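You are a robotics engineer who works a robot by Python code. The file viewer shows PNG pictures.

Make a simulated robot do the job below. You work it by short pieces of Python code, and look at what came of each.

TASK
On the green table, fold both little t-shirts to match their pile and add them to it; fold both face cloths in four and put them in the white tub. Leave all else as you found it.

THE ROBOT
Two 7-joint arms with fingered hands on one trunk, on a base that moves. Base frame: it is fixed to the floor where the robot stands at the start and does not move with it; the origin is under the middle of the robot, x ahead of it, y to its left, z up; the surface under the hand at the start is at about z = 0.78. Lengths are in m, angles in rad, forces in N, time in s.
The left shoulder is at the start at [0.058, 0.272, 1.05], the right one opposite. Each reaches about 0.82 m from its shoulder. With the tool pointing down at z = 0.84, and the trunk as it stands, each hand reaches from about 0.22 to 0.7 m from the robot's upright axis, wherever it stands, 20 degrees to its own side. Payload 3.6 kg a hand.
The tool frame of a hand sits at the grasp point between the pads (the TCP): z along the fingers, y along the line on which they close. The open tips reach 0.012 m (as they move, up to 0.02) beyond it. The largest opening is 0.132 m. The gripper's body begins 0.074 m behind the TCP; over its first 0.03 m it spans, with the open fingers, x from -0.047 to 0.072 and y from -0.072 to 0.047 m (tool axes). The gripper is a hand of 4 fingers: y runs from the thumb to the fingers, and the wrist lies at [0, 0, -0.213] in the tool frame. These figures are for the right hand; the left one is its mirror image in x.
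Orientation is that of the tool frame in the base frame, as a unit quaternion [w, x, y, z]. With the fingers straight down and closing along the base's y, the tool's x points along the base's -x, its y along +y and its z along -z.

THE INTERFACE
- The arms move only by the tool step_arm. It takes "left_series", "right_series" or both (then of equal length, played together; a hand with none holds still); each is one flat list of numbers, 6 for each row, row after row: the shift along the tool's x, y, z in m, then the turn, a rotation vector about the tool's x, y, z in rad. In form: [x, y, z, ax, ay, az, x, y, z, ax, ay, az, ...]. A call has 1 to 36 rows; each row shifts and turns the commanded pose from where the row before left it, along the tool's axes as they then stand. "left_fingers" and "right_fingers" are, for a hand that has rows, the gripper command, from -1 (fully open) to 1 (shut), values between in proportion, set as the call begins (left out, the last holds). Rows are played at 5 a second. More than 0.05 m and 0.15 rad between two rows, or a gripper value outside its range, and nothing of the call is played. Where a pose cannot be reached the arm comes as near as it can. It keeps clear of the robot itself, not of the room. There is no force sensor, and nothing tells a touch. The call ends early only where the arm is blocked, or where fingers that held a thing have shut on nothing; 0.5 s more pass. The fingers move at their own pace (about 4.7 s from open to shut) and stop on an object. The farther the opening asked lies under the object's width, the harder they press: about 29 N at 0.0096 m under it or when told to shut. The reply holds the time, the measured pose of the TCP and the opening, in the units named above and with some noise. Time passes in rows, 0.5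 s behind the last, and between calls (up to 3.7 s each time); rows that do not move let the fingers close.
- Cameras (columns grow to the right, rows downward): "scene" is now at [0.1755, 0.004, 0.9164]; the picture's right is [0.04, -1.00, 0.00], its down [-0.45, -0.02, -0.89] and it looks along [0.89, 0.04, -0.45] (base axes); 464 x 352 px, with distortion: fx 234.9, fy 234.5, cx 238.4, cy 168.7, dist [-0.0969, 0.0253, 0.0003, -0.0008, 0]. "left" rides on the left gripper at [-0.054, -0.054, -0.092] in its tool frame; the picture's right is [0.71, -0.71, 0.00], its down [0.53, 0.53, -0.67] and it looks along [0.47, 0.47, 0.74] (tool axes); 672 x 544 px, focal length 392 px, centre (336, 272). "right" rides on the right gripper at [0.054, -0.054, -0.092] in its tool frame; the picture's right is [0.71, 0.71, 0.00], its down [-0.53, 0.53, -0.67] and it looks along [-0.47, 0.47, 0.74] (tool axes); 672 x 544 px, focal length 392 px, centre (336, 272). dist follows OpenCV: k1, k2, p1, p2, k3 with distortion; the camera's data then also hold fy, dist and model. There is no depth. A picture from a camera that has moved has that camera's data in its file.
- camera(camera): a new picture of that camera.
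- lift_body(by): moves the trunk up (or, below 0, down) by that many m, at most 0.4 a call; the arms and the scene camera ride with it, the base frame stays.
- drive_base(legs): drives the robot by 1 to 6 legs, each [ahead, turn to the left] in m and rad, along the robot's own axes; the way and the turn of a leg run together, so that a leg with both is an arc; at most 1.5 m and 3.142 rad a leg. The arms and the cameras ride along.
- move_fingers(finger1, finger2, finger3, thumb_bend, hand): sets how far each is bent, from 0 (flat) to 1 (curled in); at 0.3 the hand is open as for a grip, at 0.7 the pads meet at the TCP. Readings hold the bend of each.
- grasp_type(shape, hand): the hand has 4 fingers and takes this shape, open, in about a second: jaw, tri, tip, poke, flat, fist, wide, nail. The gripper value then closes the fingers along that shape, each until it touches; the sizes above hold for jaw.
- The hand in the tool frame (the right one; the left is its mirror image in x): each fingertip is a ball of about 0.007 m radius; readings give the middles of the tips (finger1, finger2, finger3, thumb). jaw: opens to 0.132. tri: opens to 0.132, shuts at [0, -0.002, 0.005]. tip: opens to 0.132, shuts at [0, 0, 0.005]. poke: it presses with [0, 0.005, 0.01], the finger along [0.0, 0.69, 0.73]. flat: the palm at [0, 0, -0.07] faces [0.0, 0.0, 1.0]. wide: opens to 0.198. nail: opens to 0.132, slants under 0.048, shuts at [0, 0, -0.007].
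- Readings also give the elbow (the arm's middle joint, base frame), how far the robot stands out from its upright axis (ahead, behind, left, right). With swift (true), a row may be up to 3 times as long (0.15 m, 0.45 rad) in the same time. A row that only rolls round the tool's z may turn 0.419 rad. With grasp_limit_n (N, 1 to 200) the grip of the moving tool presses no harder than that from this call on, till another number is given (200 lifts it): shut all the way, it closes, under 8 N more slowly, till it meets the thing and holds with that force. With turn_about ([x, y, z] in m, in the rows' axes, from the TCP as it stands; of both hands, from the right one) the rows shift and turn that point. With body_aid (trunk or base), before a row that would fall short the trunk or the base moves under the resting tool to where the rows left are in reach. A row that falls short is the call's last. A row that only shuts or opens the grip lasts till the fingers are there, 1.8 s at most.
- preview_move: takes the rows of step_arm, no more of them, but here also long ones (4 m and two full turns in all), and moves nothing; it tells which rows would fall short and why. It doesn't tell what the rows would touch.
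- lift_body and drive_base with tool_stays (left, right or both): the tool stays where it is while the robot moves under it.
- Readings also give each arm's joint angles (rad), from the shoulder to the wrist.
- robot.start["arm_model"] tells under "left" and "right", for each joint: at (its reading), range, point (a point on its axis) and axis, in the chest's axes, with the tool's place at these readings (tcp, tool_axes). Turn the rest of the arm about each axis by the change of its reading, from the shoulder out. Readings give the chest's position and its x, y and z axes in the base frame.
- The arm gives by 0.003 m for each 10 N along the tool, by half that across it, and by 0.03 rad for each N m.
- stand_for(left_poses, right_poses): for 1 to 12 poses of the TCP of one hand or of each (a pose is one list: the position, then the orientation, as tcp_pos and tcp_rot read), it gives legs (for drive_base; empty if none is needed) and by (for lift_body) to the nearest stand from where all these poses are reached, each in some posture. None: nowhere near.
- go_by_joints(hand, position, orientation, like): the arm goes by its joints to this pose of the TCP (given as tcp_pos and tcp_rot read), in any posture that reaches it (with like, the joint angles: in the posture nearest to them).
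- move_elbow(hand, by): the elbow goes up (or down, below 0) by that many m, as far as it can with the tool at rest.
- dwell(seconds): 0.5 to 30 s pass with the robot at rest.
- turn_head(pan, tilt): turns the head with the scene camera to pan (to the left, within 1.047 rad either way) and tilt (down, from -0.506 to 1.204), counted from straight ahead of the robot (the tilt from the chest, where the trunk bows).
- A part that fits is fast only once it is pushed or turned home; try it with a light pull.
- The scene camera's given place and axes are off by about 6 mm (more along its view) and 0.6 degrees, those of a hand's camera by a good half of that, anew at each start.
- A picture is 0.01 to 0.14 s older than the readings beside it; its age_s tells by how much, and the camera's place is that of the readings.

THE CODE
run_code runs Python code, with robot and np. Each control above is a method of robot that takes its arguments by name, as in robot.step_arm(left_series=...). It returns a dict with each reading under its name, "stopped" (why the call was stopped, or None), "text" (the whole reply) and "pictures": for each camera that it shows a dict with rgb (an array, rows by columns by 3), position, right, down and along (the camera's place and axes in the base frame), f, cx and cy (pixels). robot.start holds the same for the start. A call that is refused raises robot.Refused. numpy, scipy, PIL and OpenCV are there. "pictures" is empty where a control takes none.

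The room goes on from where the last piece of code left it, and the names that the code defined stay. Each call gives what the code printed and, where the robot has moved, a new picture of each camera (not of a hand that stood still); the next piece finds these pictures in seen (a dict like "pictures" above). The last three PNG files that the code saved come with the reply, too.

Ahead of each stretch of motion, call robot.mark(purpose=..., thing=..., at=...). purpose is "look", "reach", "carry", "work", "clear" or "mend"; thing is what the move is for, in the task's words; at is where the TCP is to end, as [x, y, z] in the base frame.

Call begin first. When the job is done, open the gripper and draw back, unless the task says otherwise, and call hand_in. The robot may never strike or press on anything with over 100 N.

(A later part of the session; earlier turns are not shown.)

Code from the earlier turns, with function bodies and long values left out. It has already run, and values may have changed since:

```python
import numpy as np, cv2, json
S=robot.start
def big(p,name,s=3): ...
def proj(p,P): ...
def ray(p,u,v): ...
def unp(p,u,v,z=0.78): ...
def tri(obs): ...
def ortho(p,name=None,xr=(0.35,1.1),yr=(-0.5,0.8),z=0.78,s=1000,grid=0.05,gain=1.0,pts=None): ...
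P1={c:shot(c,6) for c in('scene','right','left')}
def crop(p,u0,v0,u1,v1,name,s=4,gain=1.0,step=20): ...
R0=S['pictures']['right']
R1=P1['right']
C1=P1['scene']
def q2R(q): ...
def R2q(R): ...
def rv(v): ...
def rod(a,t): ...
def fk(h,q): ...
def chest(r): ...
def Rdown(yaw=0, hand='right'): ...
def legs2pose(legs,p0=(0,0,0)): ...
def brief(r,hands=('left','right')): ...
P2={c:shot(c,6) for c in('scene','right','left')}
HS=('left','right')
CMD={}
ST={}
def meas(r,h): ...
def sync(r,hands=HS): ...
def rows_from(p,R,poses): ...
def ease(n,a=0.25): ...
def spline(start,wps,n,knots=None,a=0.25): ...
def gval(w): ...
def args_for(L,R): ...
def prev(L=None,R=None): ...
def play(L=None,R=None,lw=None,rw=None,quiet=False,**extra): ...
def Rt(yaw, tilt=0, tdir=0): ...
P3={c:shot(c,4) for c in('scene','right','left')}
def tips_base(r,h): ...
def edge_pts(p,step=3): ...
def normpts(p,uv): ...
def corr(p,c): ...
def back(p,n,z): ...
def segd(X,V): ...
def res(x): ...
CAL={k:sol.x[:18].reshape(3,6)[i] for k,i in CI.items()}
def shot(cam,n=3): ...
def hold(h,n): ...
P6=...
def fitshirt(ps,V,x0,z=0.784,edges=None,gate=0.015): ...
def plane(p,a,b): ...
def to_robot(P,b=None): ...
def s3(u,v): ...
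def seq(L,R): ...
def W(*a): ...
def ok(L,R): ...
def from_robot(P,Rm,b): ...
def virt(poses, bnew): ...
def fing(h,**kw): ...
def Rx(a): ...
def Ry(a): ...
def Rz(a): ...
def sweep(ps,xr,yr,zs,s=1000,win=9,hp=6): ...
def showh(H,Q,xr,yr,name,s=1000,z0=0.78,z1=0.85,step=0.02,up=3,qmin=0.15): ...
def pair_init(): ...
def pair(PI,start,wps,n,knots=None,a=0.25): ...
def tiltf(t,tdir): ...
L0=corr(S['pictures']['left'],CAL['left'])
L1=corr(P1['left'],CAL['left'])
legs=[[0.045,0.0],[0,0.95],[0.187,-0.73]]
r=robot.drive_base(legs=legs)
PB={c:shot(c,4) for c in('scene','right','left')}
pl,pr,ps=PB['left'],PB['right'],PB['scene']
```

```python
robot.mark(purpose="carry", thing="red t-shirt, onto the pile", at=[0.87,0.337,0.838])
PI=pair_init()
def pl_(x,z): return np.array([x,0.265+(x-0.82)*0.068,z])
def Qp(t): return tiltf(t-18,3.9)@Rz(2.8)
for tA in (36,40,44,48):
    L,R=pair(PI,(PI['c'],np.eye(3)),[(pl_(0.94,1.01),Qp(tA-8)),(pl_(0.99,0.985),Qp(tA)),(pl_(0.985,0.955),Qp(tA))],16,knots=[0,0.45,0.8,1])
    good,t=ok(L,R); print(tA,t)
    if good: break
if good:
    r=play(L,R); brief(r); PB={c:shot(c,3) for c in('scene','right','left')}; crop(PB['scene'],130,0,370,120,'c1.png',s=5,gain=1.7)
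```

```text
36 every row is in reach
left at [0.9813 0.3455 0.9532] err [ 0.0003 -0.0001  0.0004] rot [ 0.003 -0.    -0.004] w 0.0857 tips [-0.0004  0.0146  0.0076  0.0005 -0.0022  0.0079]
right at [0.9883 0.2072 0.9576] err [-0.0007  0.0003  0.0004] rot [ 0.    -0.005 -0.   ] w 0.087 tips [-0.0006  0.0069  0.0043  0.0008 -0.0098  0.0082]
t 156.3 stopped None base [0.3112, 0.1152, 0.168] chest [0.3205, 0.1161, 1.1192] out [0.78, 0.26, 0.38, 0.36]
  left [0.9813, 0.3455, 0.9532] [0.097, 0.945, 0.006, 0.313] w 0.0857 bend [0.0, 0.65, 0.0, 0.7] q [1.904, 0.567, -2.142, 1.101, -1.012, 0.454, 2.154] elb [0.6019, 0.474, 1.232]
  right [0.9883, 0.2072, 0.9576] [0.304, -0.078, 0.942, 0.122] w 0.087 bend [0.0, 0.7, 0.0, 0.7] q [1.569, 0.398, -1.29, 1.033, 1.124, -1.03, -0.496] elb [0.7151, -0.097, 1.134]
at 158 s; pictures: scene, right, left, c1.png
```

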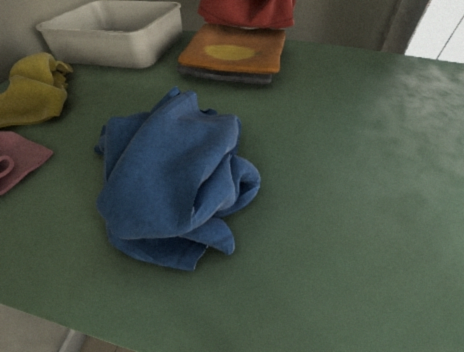

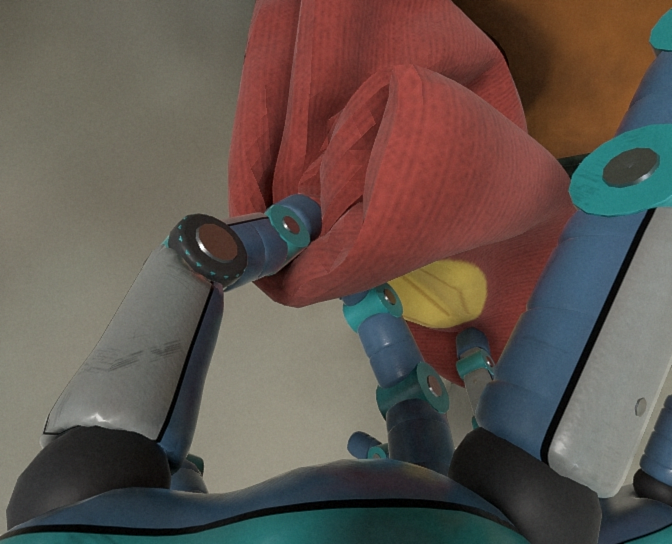

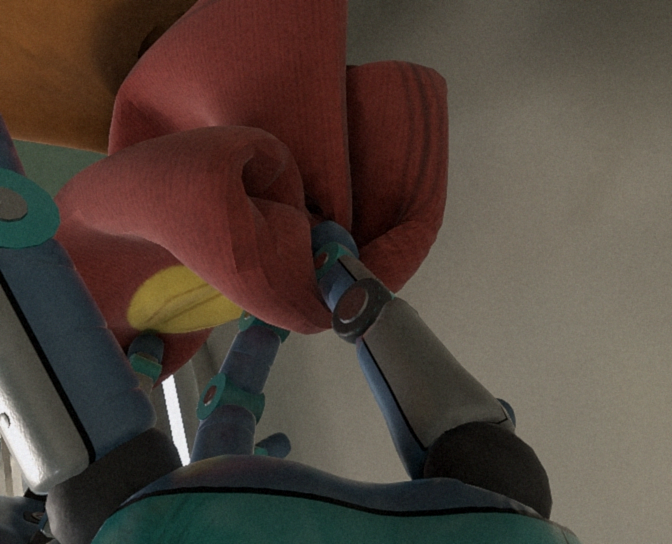

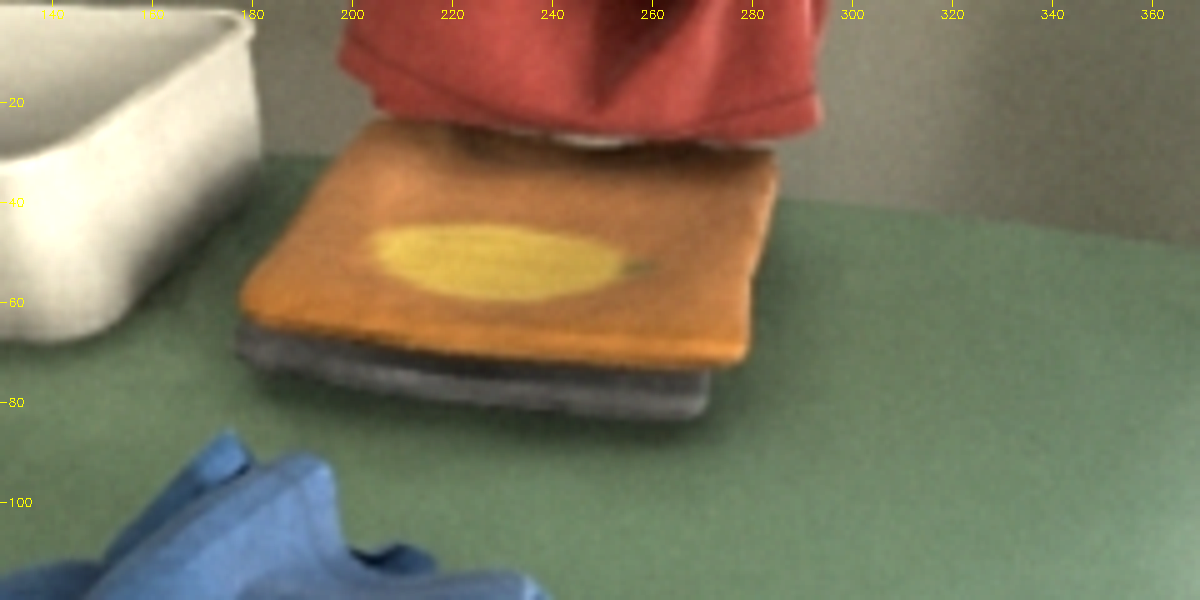

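```python
pl,pr,ps=PB['left'],PB['right'],PB['scene']
print(unp(pl,140,52,0.815),unp(pl,165,30,0.82),unp(pr,497,45,0.82),unp(pr,460,10,0.82))
print('L shoulder corner',tri([(pl,440,72),(ps,205,20)]))
crop(pl,40,0,480,200,'c1.png',s=3,gain=2.0); crop(pr,220,0,640,200,'c2.png',s=3,gain=1.8)
```

```text
[0.9767 0.2799 0.815 ] [0.9773 0.3011 0.82  ] [0.9842 0.2692 0.82  ] [0.9926 0.2447 0.82  ]
L shoulder corner (array([1.0894, 0.3898, 0.821 ]), [array([ -1.5, -52.5]), array([ 5.4, -9.7])])
at 158 s; pictures: c1.png, c2.png
```

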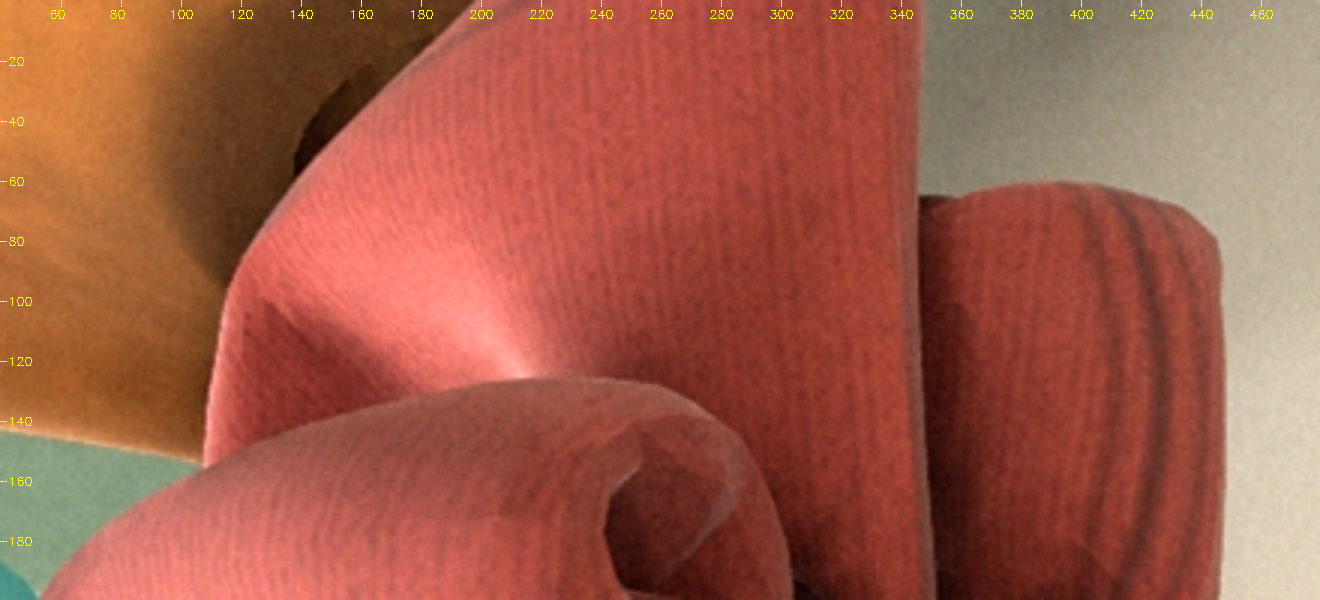

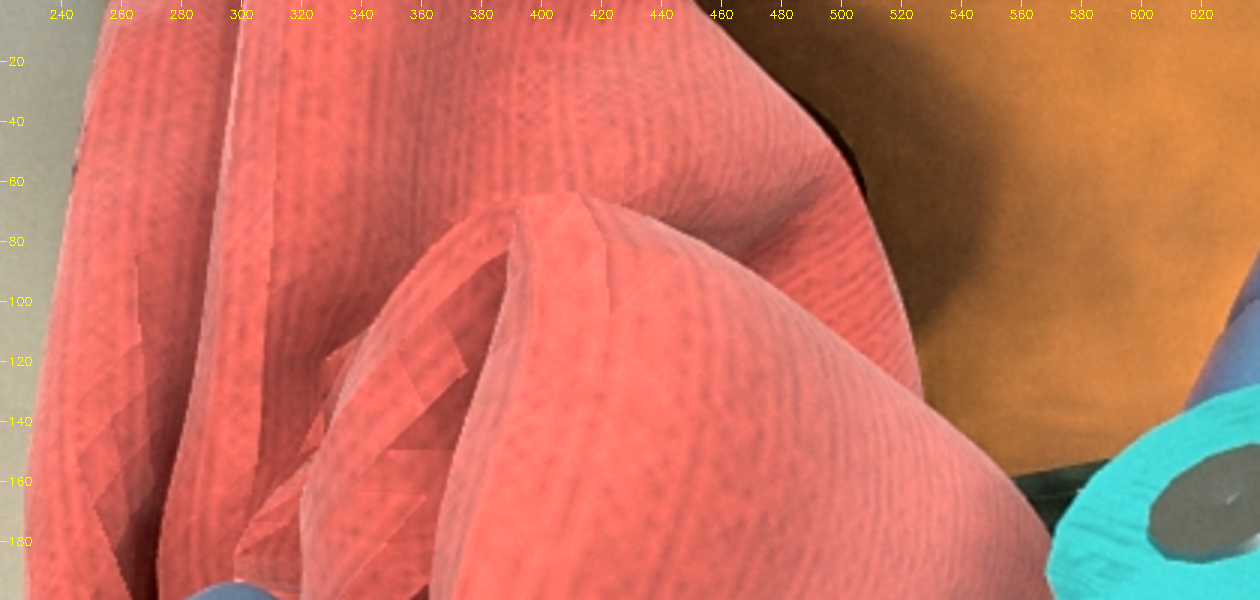

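```python
def spread(L,R,d,ax):
    n=len(L); w=ease(n)
    return [(p+ax*d/2*w[i],Rm) for i,(p,Rm) in enumerate(L)],[(p-ax*d/2*w[i],Rm) for i,(p,Rm) in enumerate(R)]
dy=np.array([0,0.003,0])
L,R=pair(PI,(pl_(0.985,0.955),Qp(36)),[(pl_(0.972,0.938)+dy,Qp(33)),(pl_(0.925,0.903)+dy,Qp(25)),(pl_(0.888,0.864)+dy,Qp(17)),(pl_(0.873,0.843)+dy,Qp(13))],20,knots=[0,0.15,0.5,0.85,1])
L,R=spread(L,R,0.008,np.array([-0.068,1,0]))
o=prev(L,R)
if 'every row is in reach' in o['text']:
    r=play(L,R); brief(r); PB={c:shot(c,3) for c in('scene','right','left')}; crop(PB['scene'],130,0,370,120,'c1.png',s=5,gain=1.7)
```

```text
left_series 20 max step 0.0118 0.027
right_series 20 max step 0.0117 0.027
every row is in reach
left fingertips at the last pose, as now bent (base frame): [[0.768, 0.339, 0.83], [0.87, 0.33, 0.837], [0.961, 0.356, 0.876], [0.869, 0.346, 0.833]]
right fingertips at the last pose, as now bent (base frame): [[0.778, 0.186, 0.835], [0.878, 0.206, 0.843], [0.972, 0.203, 0.88], [0.881, 0.19, 0.836]]
left at [0.8682 0.3452 0.8424] err [0.0004 0.0003 0.0017] rot [ 0.002 -0.003 -0.002] w 0.0857 tips [-0.0004  0.0146  0.0076  0.0005 -0.0022  0.0079]
right at [0.8787 0.1989 0.8476] err [0.0005 0.0006 0.0023] rot [ 0.001 -0.004 -0.   ] w 0.087 tips [-0.0006  0.0069  0.0043  0.0008 -0.0098  0.0082]
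t 162.4 stopped None base [0.3112, 0.1152, 0.168] chest [0.3202, 0.1159, 1.1191] out [0.69, 0.26, 0.4, 0.36]
  left [0.8682, 0.3452, 0.8424] [0.106, 0.987, 0.031, 0.12] w 0.0857 bend [0.0, 0.65, 0.0, 0.7] q [1.812, 0.614, -2.15, 1.304, -0.911, 0.606, 2.157] elb [0.6011, 0.4969, 1.207]
  right [0.8787, 0.1989, 0.8476] [0.109, -0.056, 0.985, 0.123] w 0.087 bend [0.0, 0.7, 0.0, 0.7] q [1.405, 0.405, -1.286, 1.206, 1.314, -1.162, -0.421] elb [0.7131, -0.1162, 1.0829]
at 162 s; pictures: scene, right, left, c1.png
```

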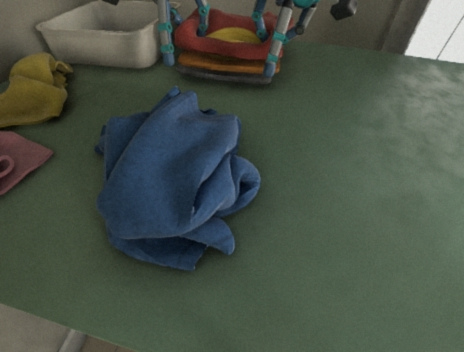

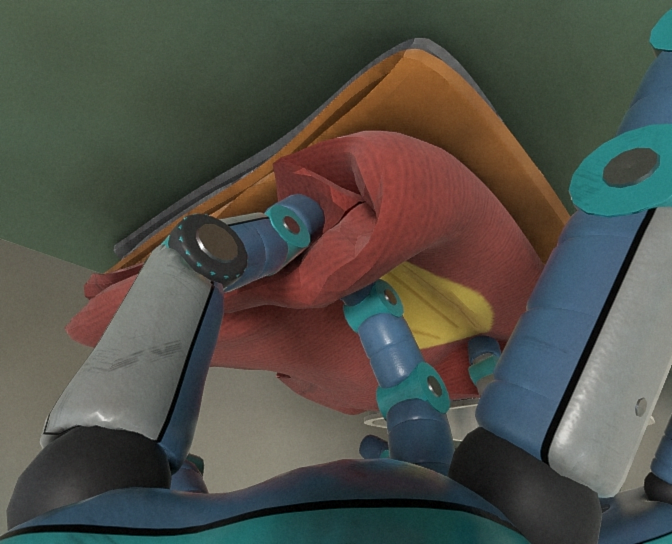

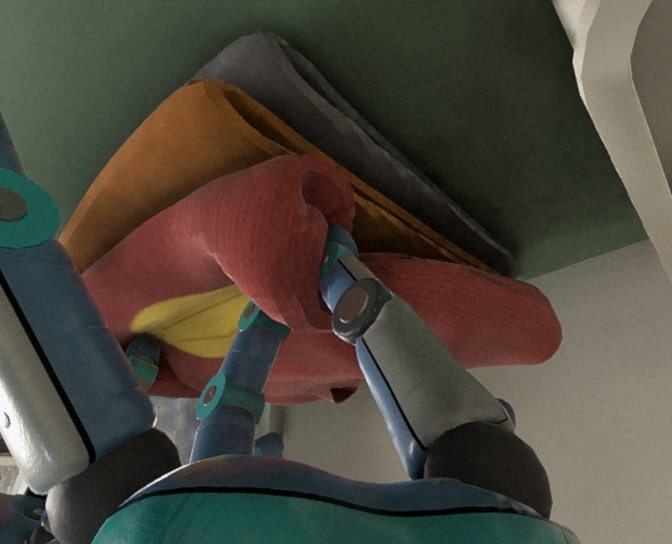

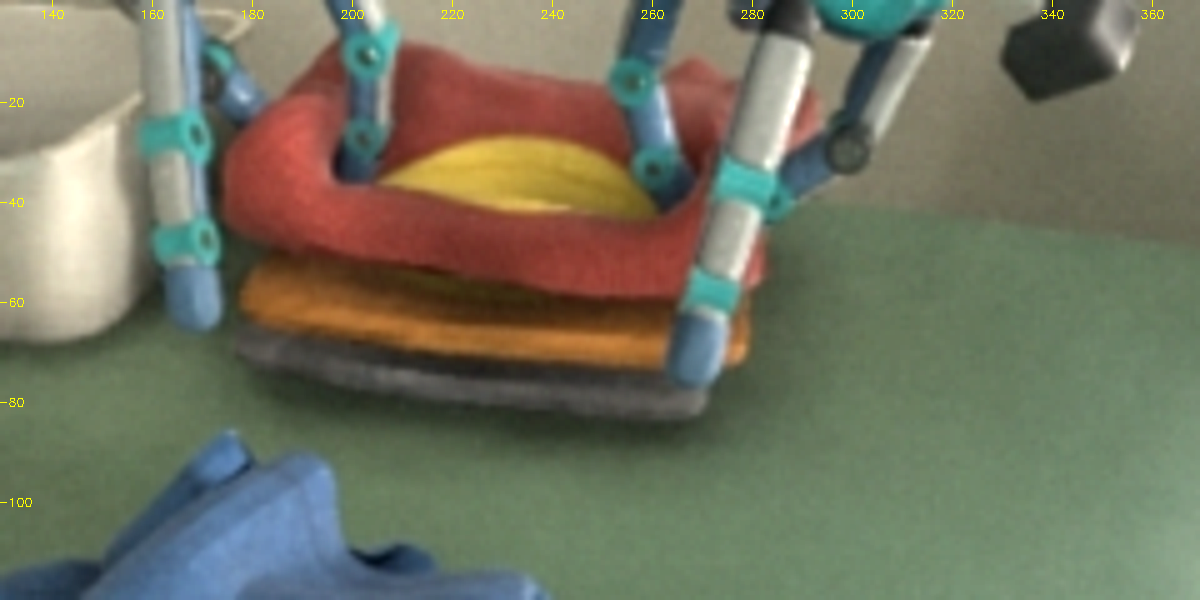

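```python
pl,pr,ps=PB['left'],PB['right'],PB['scene']
for z in (0.825,0.835,0.845):
    print(z,'R fold',unp(pr,280,158,z),unp(pr,370,132,z),unp(pr,470,180,z),'L fold',unp(pl,310,156,z),unp(pl,200,190,z))
print('orange corners',unp(pr,407,50,0.816),unp(pl,205,82,0.816))
print('far R',unp(pr,68,330,0.84),unp(pr,86,290,0.83),'far L',unp(pl,560,340,0.84))
xr,yr=(0.78,1.06),(0.14,0.42)
ortho(pl,'o1.png',xr,yr,z=0.835,s=2800,gain=1.7,grid=0.02); ortho(pr,'o2.png',xr,yr,z=0.835,s=2800,gain=1.5,grid=0.02)
```

```text
0.825 R fold [0.876  0.1764 0.825 ] [0.851  0.1847 0.825 ] [0.8374 0.2188 0.825 ] L fold [0.8436 0.3639 0.825 ] [0.8312 0.3293 0.825 ]
0.835 R fold [0.8685 0.1699 0.835 ] [0.8465 0.1772 0.835 ] [0.8346 0.2072 0.835 ] L fold [0.837  0.3707 0.835 ] [0.8261 0.3404 0.835 ]
0.845 R fold [0.861  0.1634 0.845 ] [0.8421 0.1697 0.845 ] [0.8318 0.1956 0.845 ] L fold [0.8304 0.3776 0.845 ] [0.821  0.3515 0.845 ]
orange corners [0.8345 0.1768 0.816 ] [0.8146 0.3552 0.816 ]
far R [1.0204 0.181  0.84  ] [0.9934 0.1748 0.83  ] far L [1.0003 0.382  0.84  ]
at 162 s; pictures: o1.png, o2.png
```

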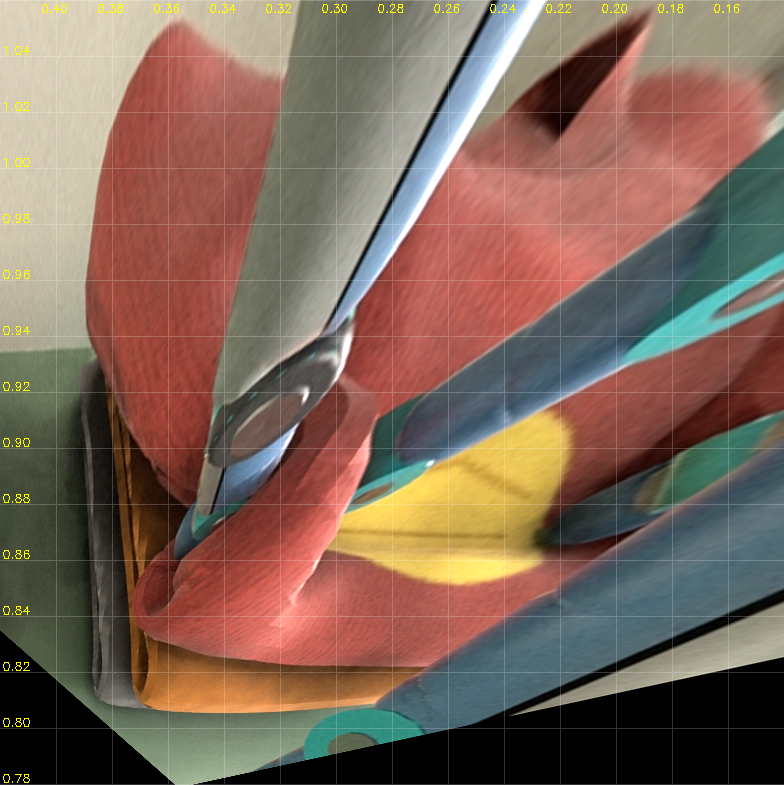

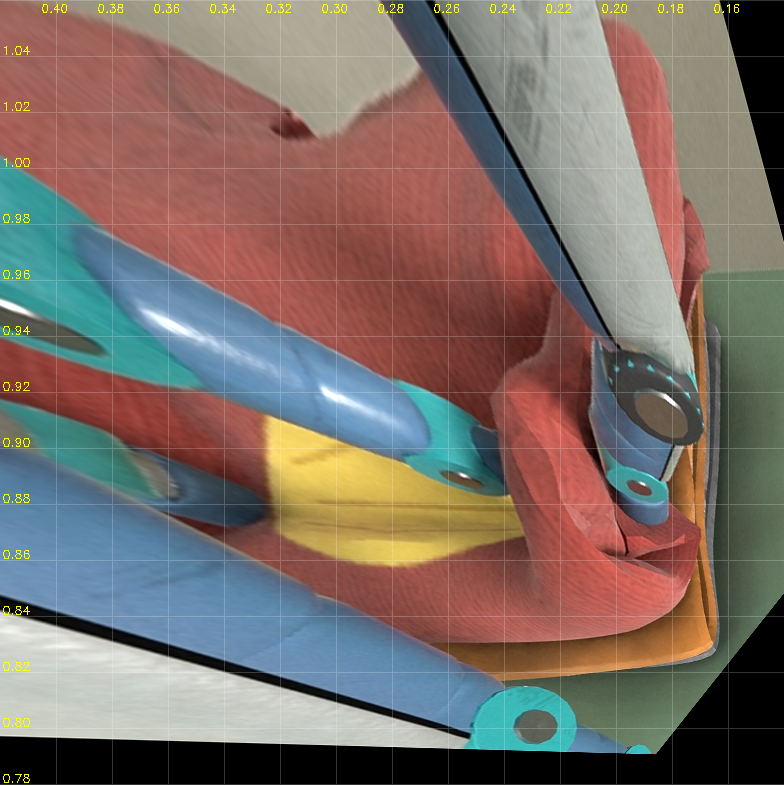

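```python
dv=np.array([-0.006,-0.003,-0.002])
L=spline(CMD['left'],[(CMD['left'][0]+dv,CMD['left'][1])],3); R=spline(CMD['right'],[(CMD['right'][0]+dv,CMD['right'][1])],3)
r=play(L,R)
robot.mark(purpose="clear", thing="red t-shirt on the pile", at=[0.84,0.36,0.95])
r=fing('left',thumb_bend=0.56); r=fing('right',thumb_bend=0.55)
pL,pR=CMD['left'][0],CMD['right'][0]
L=spline(CMD['left'],[(pL+[0,0.013,0.012],tiltf(12,3.9)@Rt(-86,5,-86)),(pL+[-0.005,0.024,0.04],tiltf(12,3.9)@Rt(-86)),(pL+[-0.02,0.02,0.12],tiltf(12,3.9)@Rt(-86))],12,knots=[0,0.3,0.55,1])
R=spline(CMD['right'],[(pR+[0,-0.016,0.009],tiltf(12,3.9)@Rt(94,7,94)),(pR+[-0.005,-0.03,0.035],tiltf(12,3.9)@Rt(94,3,94)),(pR+[-0.025,-0.025,0.115],tiltf(12,3.9)@Rt(94))],12,knots=[0,0.3,0.55,1])
o=prev(L,R)
if 'every row is in reach' in o['text']:
    r=play(L,R); PB={c:shot(c,3) for c in('scene','right','left')}; crop(PB['scene'],130,0,370,120,'c1.png',s=5,gain=1.7)
    ortho(PB['left'],'o1.png',xr,yr,z=0.84,s=2800,gain=1.7,grid=0.02); ortho(PB['right'],'o2.png',xr,yr,z=0.84,s=2800,gain=1.5,grid=0.02)
```

```text
left at [0.8636 0.3423 0.841 ] err [0.0018 0.0004 0.0023] rot [-0.    -0.005 -0.002] w 0.0857 tips [-0.0004  0.0146  0.0076  0.0005 -0.0022  0.0079]
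right at [0.873  0.1965 0.8464] err [0.0008 0.0012 0.0031] rot [ 0.004 -0.005 -0.002] w 0.087 tips [ 0.      0.0074  0.0056  0.0006 -0.0089  0.0071]
left w 0.0891 bend [0.0, 0.7, 0.0, 0.57] tips [[-0.0999, 0.0013, -0.0116], [-0.0001, 0.0072, 0.0042], [0.1, 0.0004, -0.0125], [-0.0005, -0.0296, 0.0054]] at [0.8618, 0.341, 0.8404] None
right w 0.0911 bend [0.0, 0.72, 0.0, 0.55] tips [[0.1, 0.0003, -0.0129], [0.0009, 0.0033, 0.0037], [-0.1001, 0.0002, -0.0131], [0.0007, -0.031, 0.0045]] at [0.872, 0.1957, 0.8445] None
left_series 12 max step 0.0202 0.051
right_series 12 max step 0.0205 0.045
every row is in reach
left fingertips at the last pose, as now bent (base frame): [[0.742, 0.356, 0.95], [0.843, 0.355, 0.955], [0.936, 0.369, 0.992], [0.84, 0.392, 0.954]]
right fingertips at the last pose, as now bent (base frame): [[0.746, 0.163, 0.95], [0.847, 0.174, 0.956], [0.942, 0.177, 0.992], [0.85, 0.139, 0.954]]
left at [0.8418 0.362  0.9588] err [0.     0.0001 0.0001] rot [-0.002  0.001 -0.006] w 0.0894 tips [ 0.0003  0.0007  0.001  -0.0001 -0.0297  0.0043]
right at [0.8468 0.1702 0.959 ] err [-0.0004 -0.0001  0.0007] rot [-0.001 -0.001  0.   ] w 0.0911 tips [ 0.      0.0003  0.0015 -0.0001 -0.0325  0.0052]
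at 168 s; pictures: scene, right, left, c1.png, o1.png, o2.png
```

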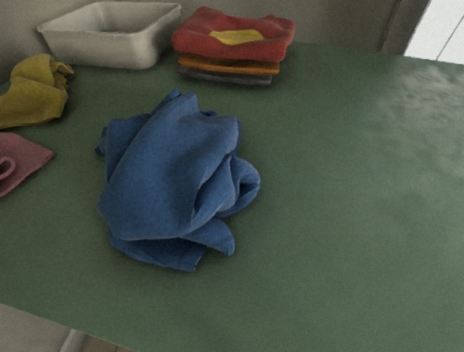

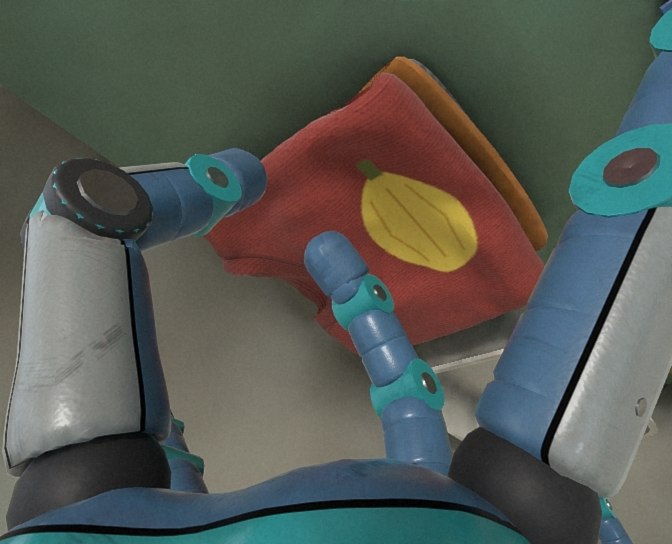

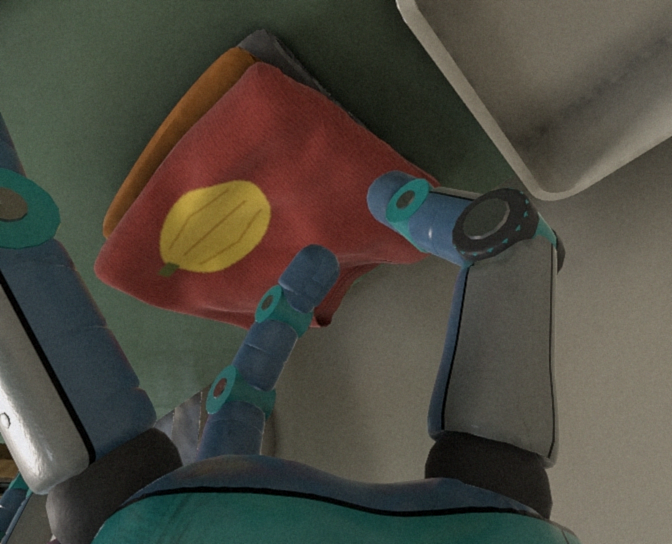

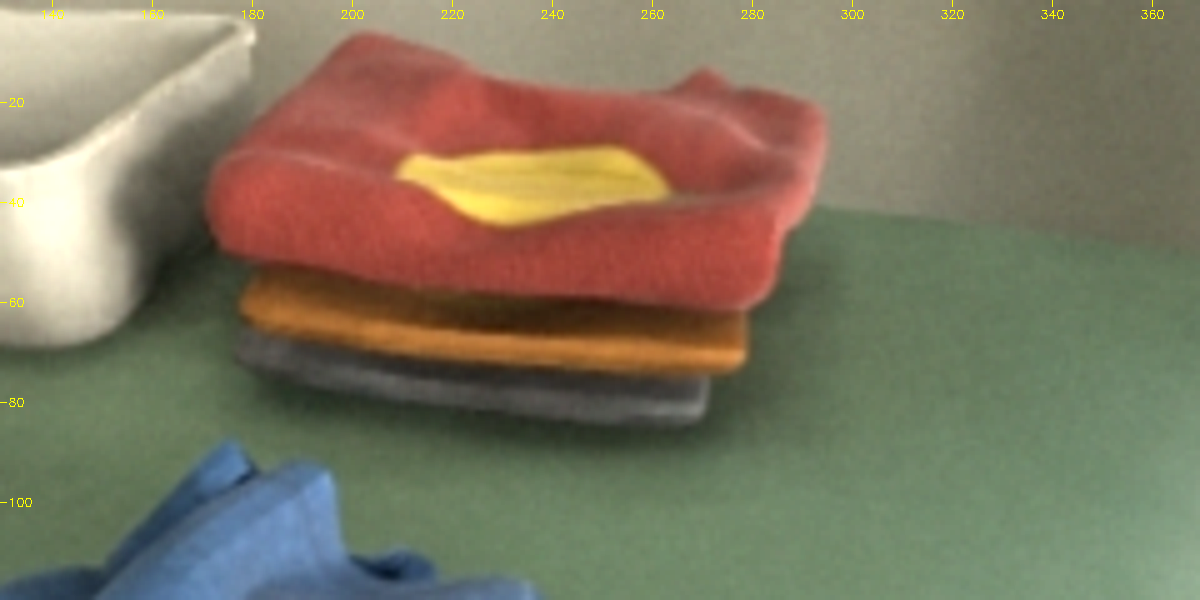

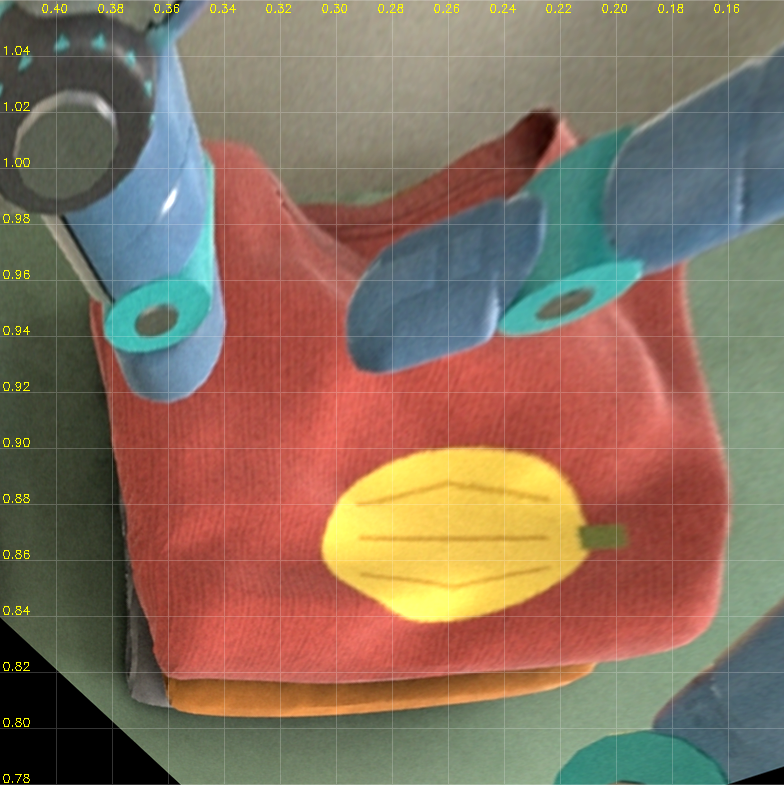

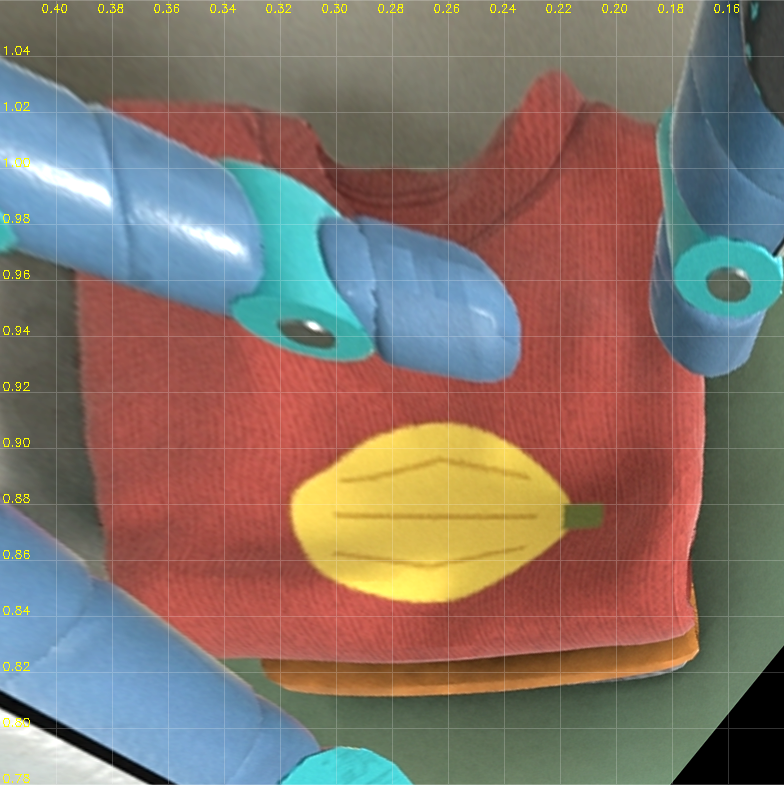

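```python
pl,pr,ps=PB['left'],PB['right'],PB['scene']
print('stem',tri([(pl,168,270),(pr,368,168)]))
print('print left tip',tri([(pl,268,193),(pr,472,262),(ps,209,34)]))
print('collar R tip',tri([(pl,325,324),(pr,227,272),(ps,271,13.5)]))
print('fold L corner',tri([(pl,262,64),(ps,173,38)]))
print('fold R corner',tri([(pr,386,74),(pl,96,268),(ps,285,44)]))
print('shoulder R',tri([(pr,206,234),(ps,294,21)]))
H,Q=sweep([ps,pl,pr],xr,yr,np.arange(0.81,0.885,0.002),win=7)
showh(H,Q,xr,yr,'h.png',z0=0.81,z1=0.88)
```

```text
stem (array([0.8698, 0.2079, 0.8448]), [array([3.2, 3. ]), array([ 4. , -3.9])])
print left tip (array([0.8659, 0.3098, 0.8465]), [array([-5.9, -5.2]), array([-6.1,  3.4]), array([-0.6, -0.3])])
collar R tip (array([1.0235, 0.2243, 0.8434]), [array([3. , 5.7]), array([ 7.8, -0.7]), array([1.8, 1.6])])
fold L corner (array([0.8223, 0.3592, 0.8473]), [array([-0.5, 11.8]), array([-2.6,  1.6])])
fold R corner (array([0.8333, 0.1759, 0.8488]), [array([5.8, 7.6]), array([-0.5, 10.8]), array([-0.7,  5.2])])
shoulder R (array([1.0045, 0.1807, 0.8436]), [array([-2.9, -4.5]), array([-1.6, -1.1])])
at 168 s; pictures: h.png
```

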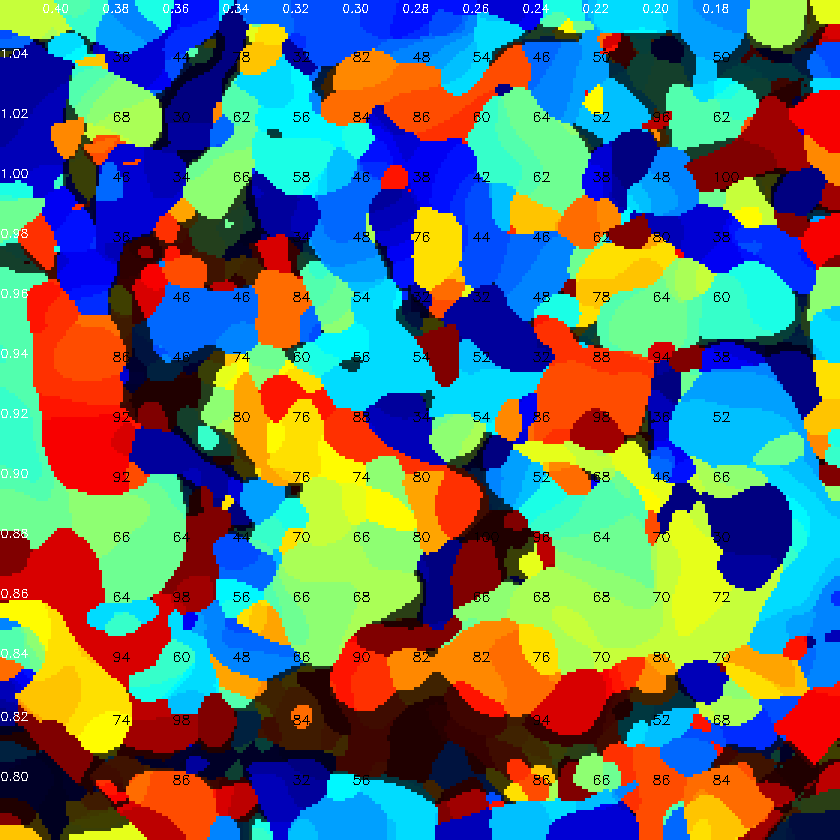

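```python
robot.mark(purpose="work", thing="red t-shirt, pat the fold flat", at=[0.838,0.325,0.834])
QL=tiltf(6,3.9)@Rt(-86,3,-86); QR=tiltf(6,3.9)@Rt(94,3,94)
aL=np.array([0.836,0.322,0.830]); aR=np.array([0.846,0.212,0.834])
aL[1]=0.328; aR[1]=0.203
K=[0,0.28,0.48,0.58,0.75,1]
L=spline(CMD['left'],[(aL+[0.004,0,0.045],QL),(aL,QL),(aL+[-0.002,0,0],QL),(aL+[-0.002,0,0.04],QL),(aL+[-0.02,0.03,0.12],QL)],24,knots=K,a=0.15)
R=spline(CMD['right'],[(aR+[0.004,0,0.045],QR),(aR,QR),(aR+[-0.002,0,0],QR),(aR+[-0.002,0,0.04],QR),(aR+[-0.03,-0.03,0.12],QR)],24,knots=K,a=0.15)
o=prev(L,R)
if 'every row is in reach' in o['text']:
    r=play(L,R); PB={c:shot(c,3) for c in('scene','right','left')}; crop(PB['scene'],130,0,370,120,'c1.png',s=5,gain=1.7)
```

```text
left_series 24 max step 0.0179 0.02
right_series 24 max step 0.0187 0.021
every row is in reach
left fingertips at the last pose, as now bent (base frame): [[0.716, 0.353, 0.952], [0.816, 0.358, 0.949], [0.914, 0.366, 0.973], [0.814, 0.388, 0.943]]
right fingertips at the last pose, as now bent (base frame): [[0.715, 0.165, 0.957], [0.816, 0.174, 0.953], [0.913, 0.179, 0.978], [0.819, 0.141, 0.948]]
left at [0.8162 0.3593 0.9507] err [0.0002 0.0013 0.0007] rot [-0.003 -0.002  0.001] w 0.0894 tips [ 0.0003  0.0007  0.001  -0.0001 -0.0297  0.0043]
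right at [0.8158 0.1731 0.9547] err [-0.0002  0.0001  0.0007] rot [ 0.002 -0.001 -0.002] w 0.0911 tips [-0.0005 -0.0002  0.0016 -0.0001 -0.0325  0.0052]
at 174 s; pictures: scene, right, left, c1.png
```

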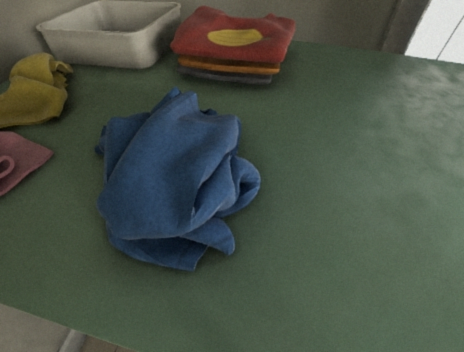

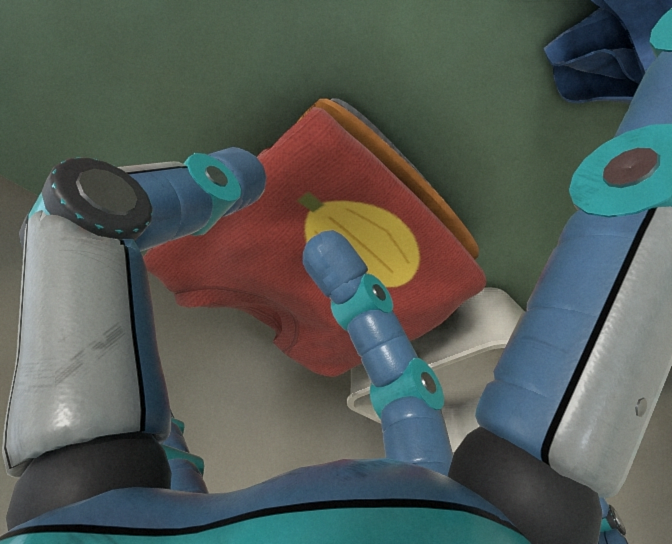

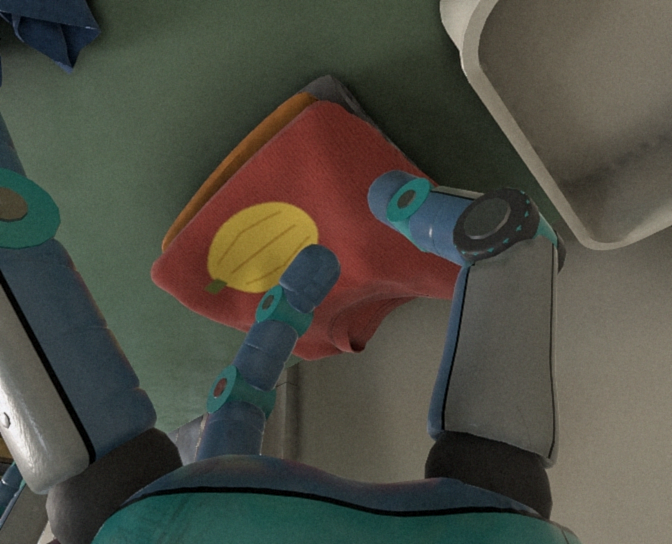

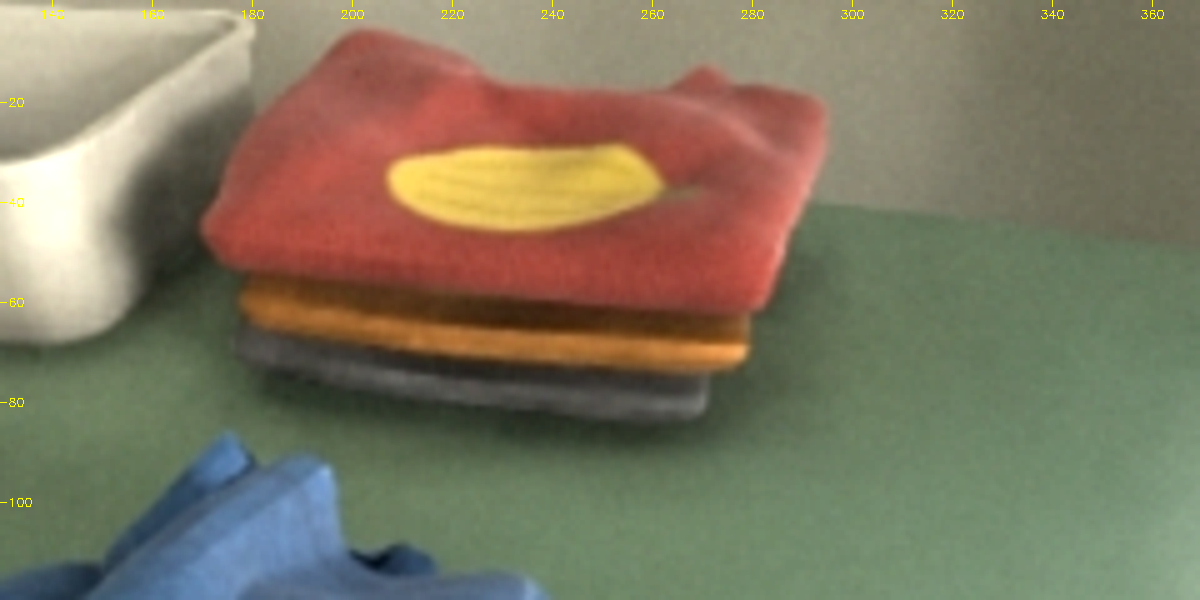

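```python
ps=shot('scene',12)
def enh(p,u0,v0,u1,v1,name,s=4,step=20,clip=3.0):
    q=dict(p); lab=cv2.cvtColor(p['rgb'],cv2.COLOR_RGB2LAB); sub=lab[v0:v1,u0:u1,0]
    lab[v0:v1,u0:u1,0]=cv2.createCLAHE(clip,(3,3)).apply(sub); q['rgb']=cv2.cvtColor(lab,cv2.COLOR_LAB2RGB); crop(q,u0,v0,u1,v1,name,s=s,step=step,gain=1.15)
enh(ps,80,75,280,285,'c1.png',s=5)
enh(P3['left'],190,0,420,160,'c2.png',s=5)
enh(R0,325,220,505,390,'c3.png',s=6)
```

```text
at 174 s; pictures: c1.png, c2.png, c3.png
```

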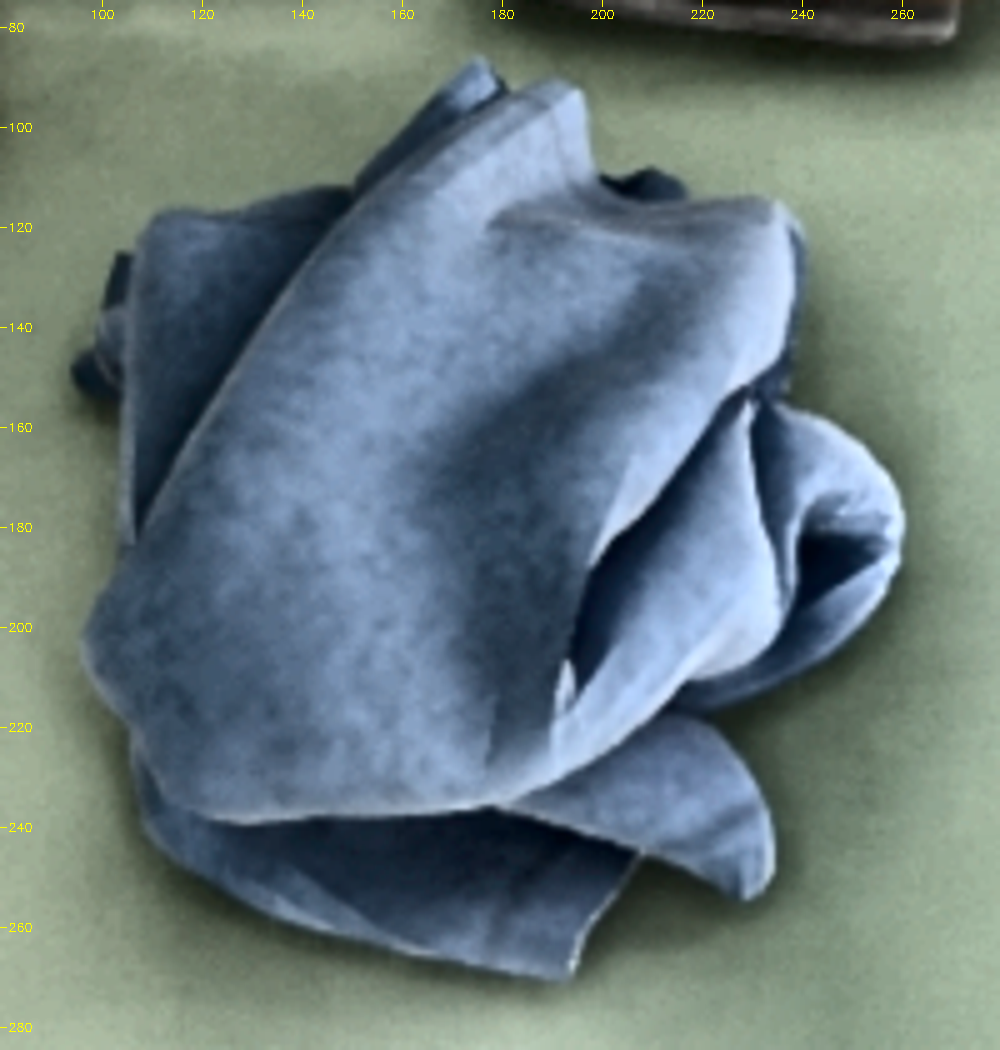

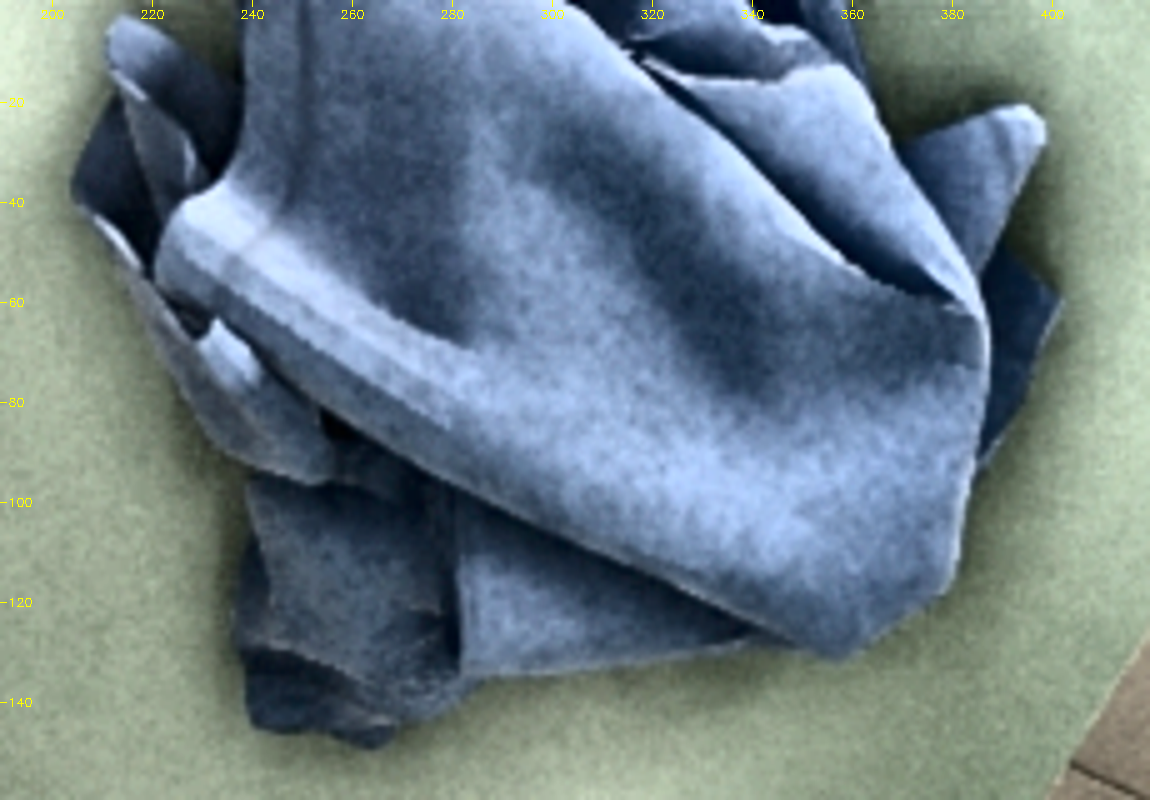

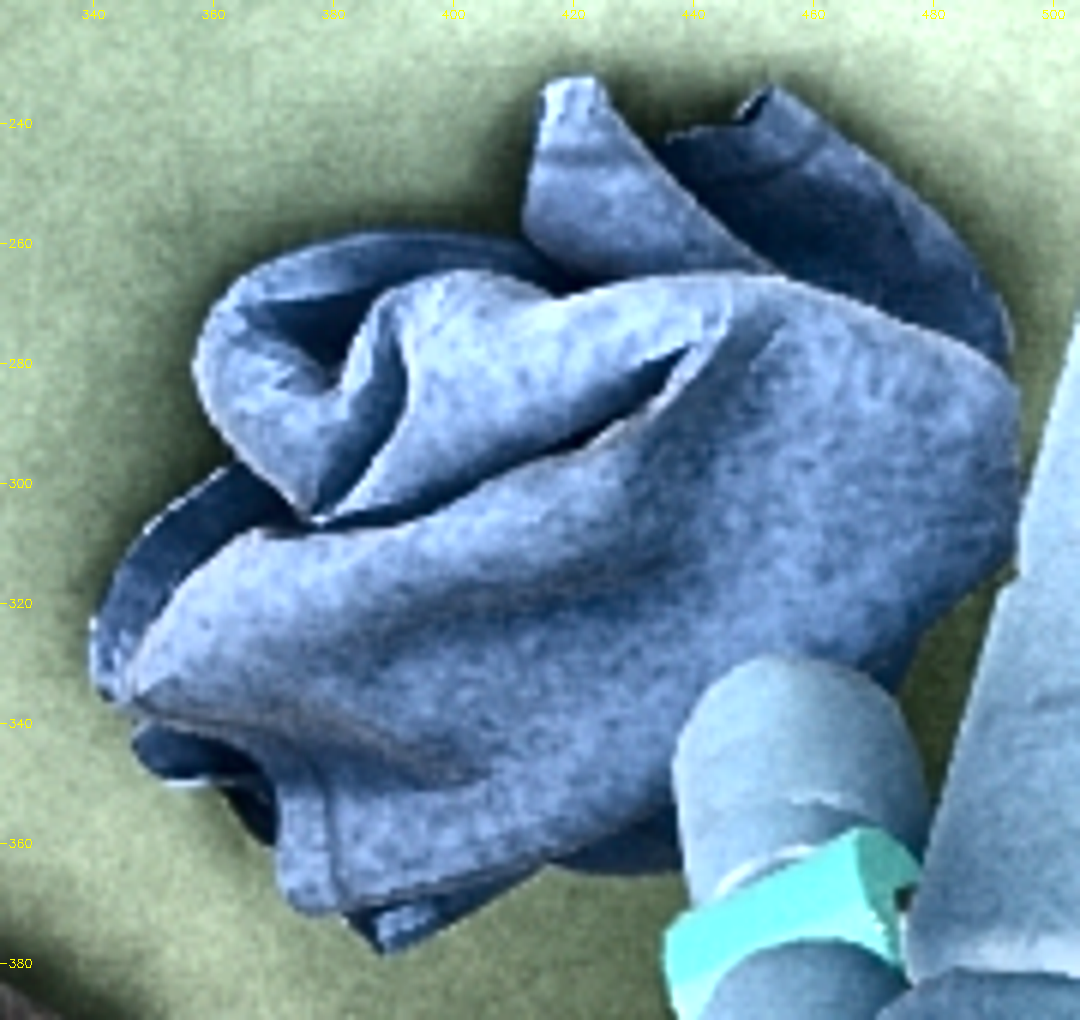

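```python
L3=corr(P3['left'],CAL['left']); R0c=corr(R0,CAL['right']); R1c=corr(R1,CAL['right'])
print('A corner',tri([(ps,193,92),(L3,222,48),(R0c,373,369)]))
print('A stitch',tri([(ps,189,97),(L3,236,52),(R0c,380,366)]))
print('second tip',tri([(ps,176,87),(L3,232,65),(R0c,388,378)]))
print('hem bend',tri([(ps,234,115),(R0c,347,336)]))
print('near tip',tri([(ps,229,254),(L3,396,22),(R0c,420,232)]))
print('near corner',tri([(ps,193,270),(L3,402,59),(R0c,453,234)]))
print('left tip',tri([(ps,95,150),(L3,265,148),(R1c,413,221)]))
print('ridge near',tri([(ps,97,203),(L3,355,131)]))
```

```text
A corner (array([0.6982, 0.2696, 0.8355]), [array([-1.4, -0.4]), array([-0.3, -2.6]), array([ 0.6, -0.1])])
A stitch (array([0.684 , 0.2669, 0.8382]), [array([-0.4, -0.8]), array([-0.4, -1.1]), array([ 0.7, -0.8])])
second tip (array([0.6819, 0.2782, 0.8509]), [array([ 1.2, -1. ]), array([-0.5,  1.1]), array([ 0.8, -1.2])])
hem bend (array([0.6911, 0.2136, 0.8171]), [array([-0. , -0.1]), array([ 0. , -0.1])])
near tip (array([0.5415, 0.1743, 0.7795]), [array([ 0.8, -1.3]), array([0.2, 2.1]), array([-0.7, -1. ])])
near corner (array([0.5166, 0.1996, 0.7846]), [array([-0.2, -0.3]), array([0.2, 0.3]), array([-0.4, -0.2])])
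left tip (array([0.6266, 0.3742, 0.7914]), [array([ 3.3, -9.2]), array([-7.4, -2.2]), array([ 6.9, -7.9])])
ridge near (array([0.5323, 0.2842, 0.8284]), [array([ 0.6, -0.1]), array([0.1, 0.4])])
at 174 s; pictures: none, as the robot has not moved
```

```python
robot.mark(purpose="reach", thing="blue t-shirt, hem corner", at=[0.685,0.265,0.85])
L=spline(CMD['left'],[([0.70,0.27,0.935],Rt(-86))],12)
R=spline(CMD['right'],[([0.72,0.07,0.96],Rt(96))],12)
o=prev(L,R)
if 'every row is in reach' in o['text']:
    r=play(L,R,lw=0.035,rw=0.05); PB={c:shot(c,4) for c in('scene','right','left')}
    for h in HS: print(proj(PB[h],[[0.698,0.27,0.836],[0.682,0.278,0.851]]))
    enh(PB['left'],120,0,560,300,'c1.png',s=3); enh(PB['right'],400,0,672,260,'c2.png',s=4)
```

```text
left_series 12 max step 0.0163 0.013
right_series 12 max step 0.0157 0.013
every row is in reach
left fingertips at the last pose, as now bent (base frame): [[0.601, 0.264, 0.947], [0.7, 0.27, 0.934], [0.799, 0.278, 0.948], [0.697, 0.301, 0.93]]
right fingertips at the last pose, as now bent (base frame): [[0.62, 0.059, 0.973], [0.72, 0.069, 0.959], [0.819, 0.08, 0.973], [0.723, 0.038, 0.955]]
left at [0.6996 0.2717 0.9349] err [-0.0004  0.0017 -0.0001] rot [-0.002 -0.    -0.002] w 0.0347 tips [ 0.0006  0.0236  0.0051  0.0003 -0.0235  0.0052]
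right at [0.7198 0.0695 0.9599] err [-0.0002 -0.0005 -0.0001] rot [ 0.    -0.004 -0.003] w 0.0503 tips [-0.0003  0.0315  0.0052 -0.0001 -0.0325  0.0052]
[[322.8989 140.1675]
 [311.2258 116.5907]]
[[515.2969 297.8193]
 [547.434  308.5259]]
at 176 s; pictures: scene, right, left, c1.png, c2.png
```

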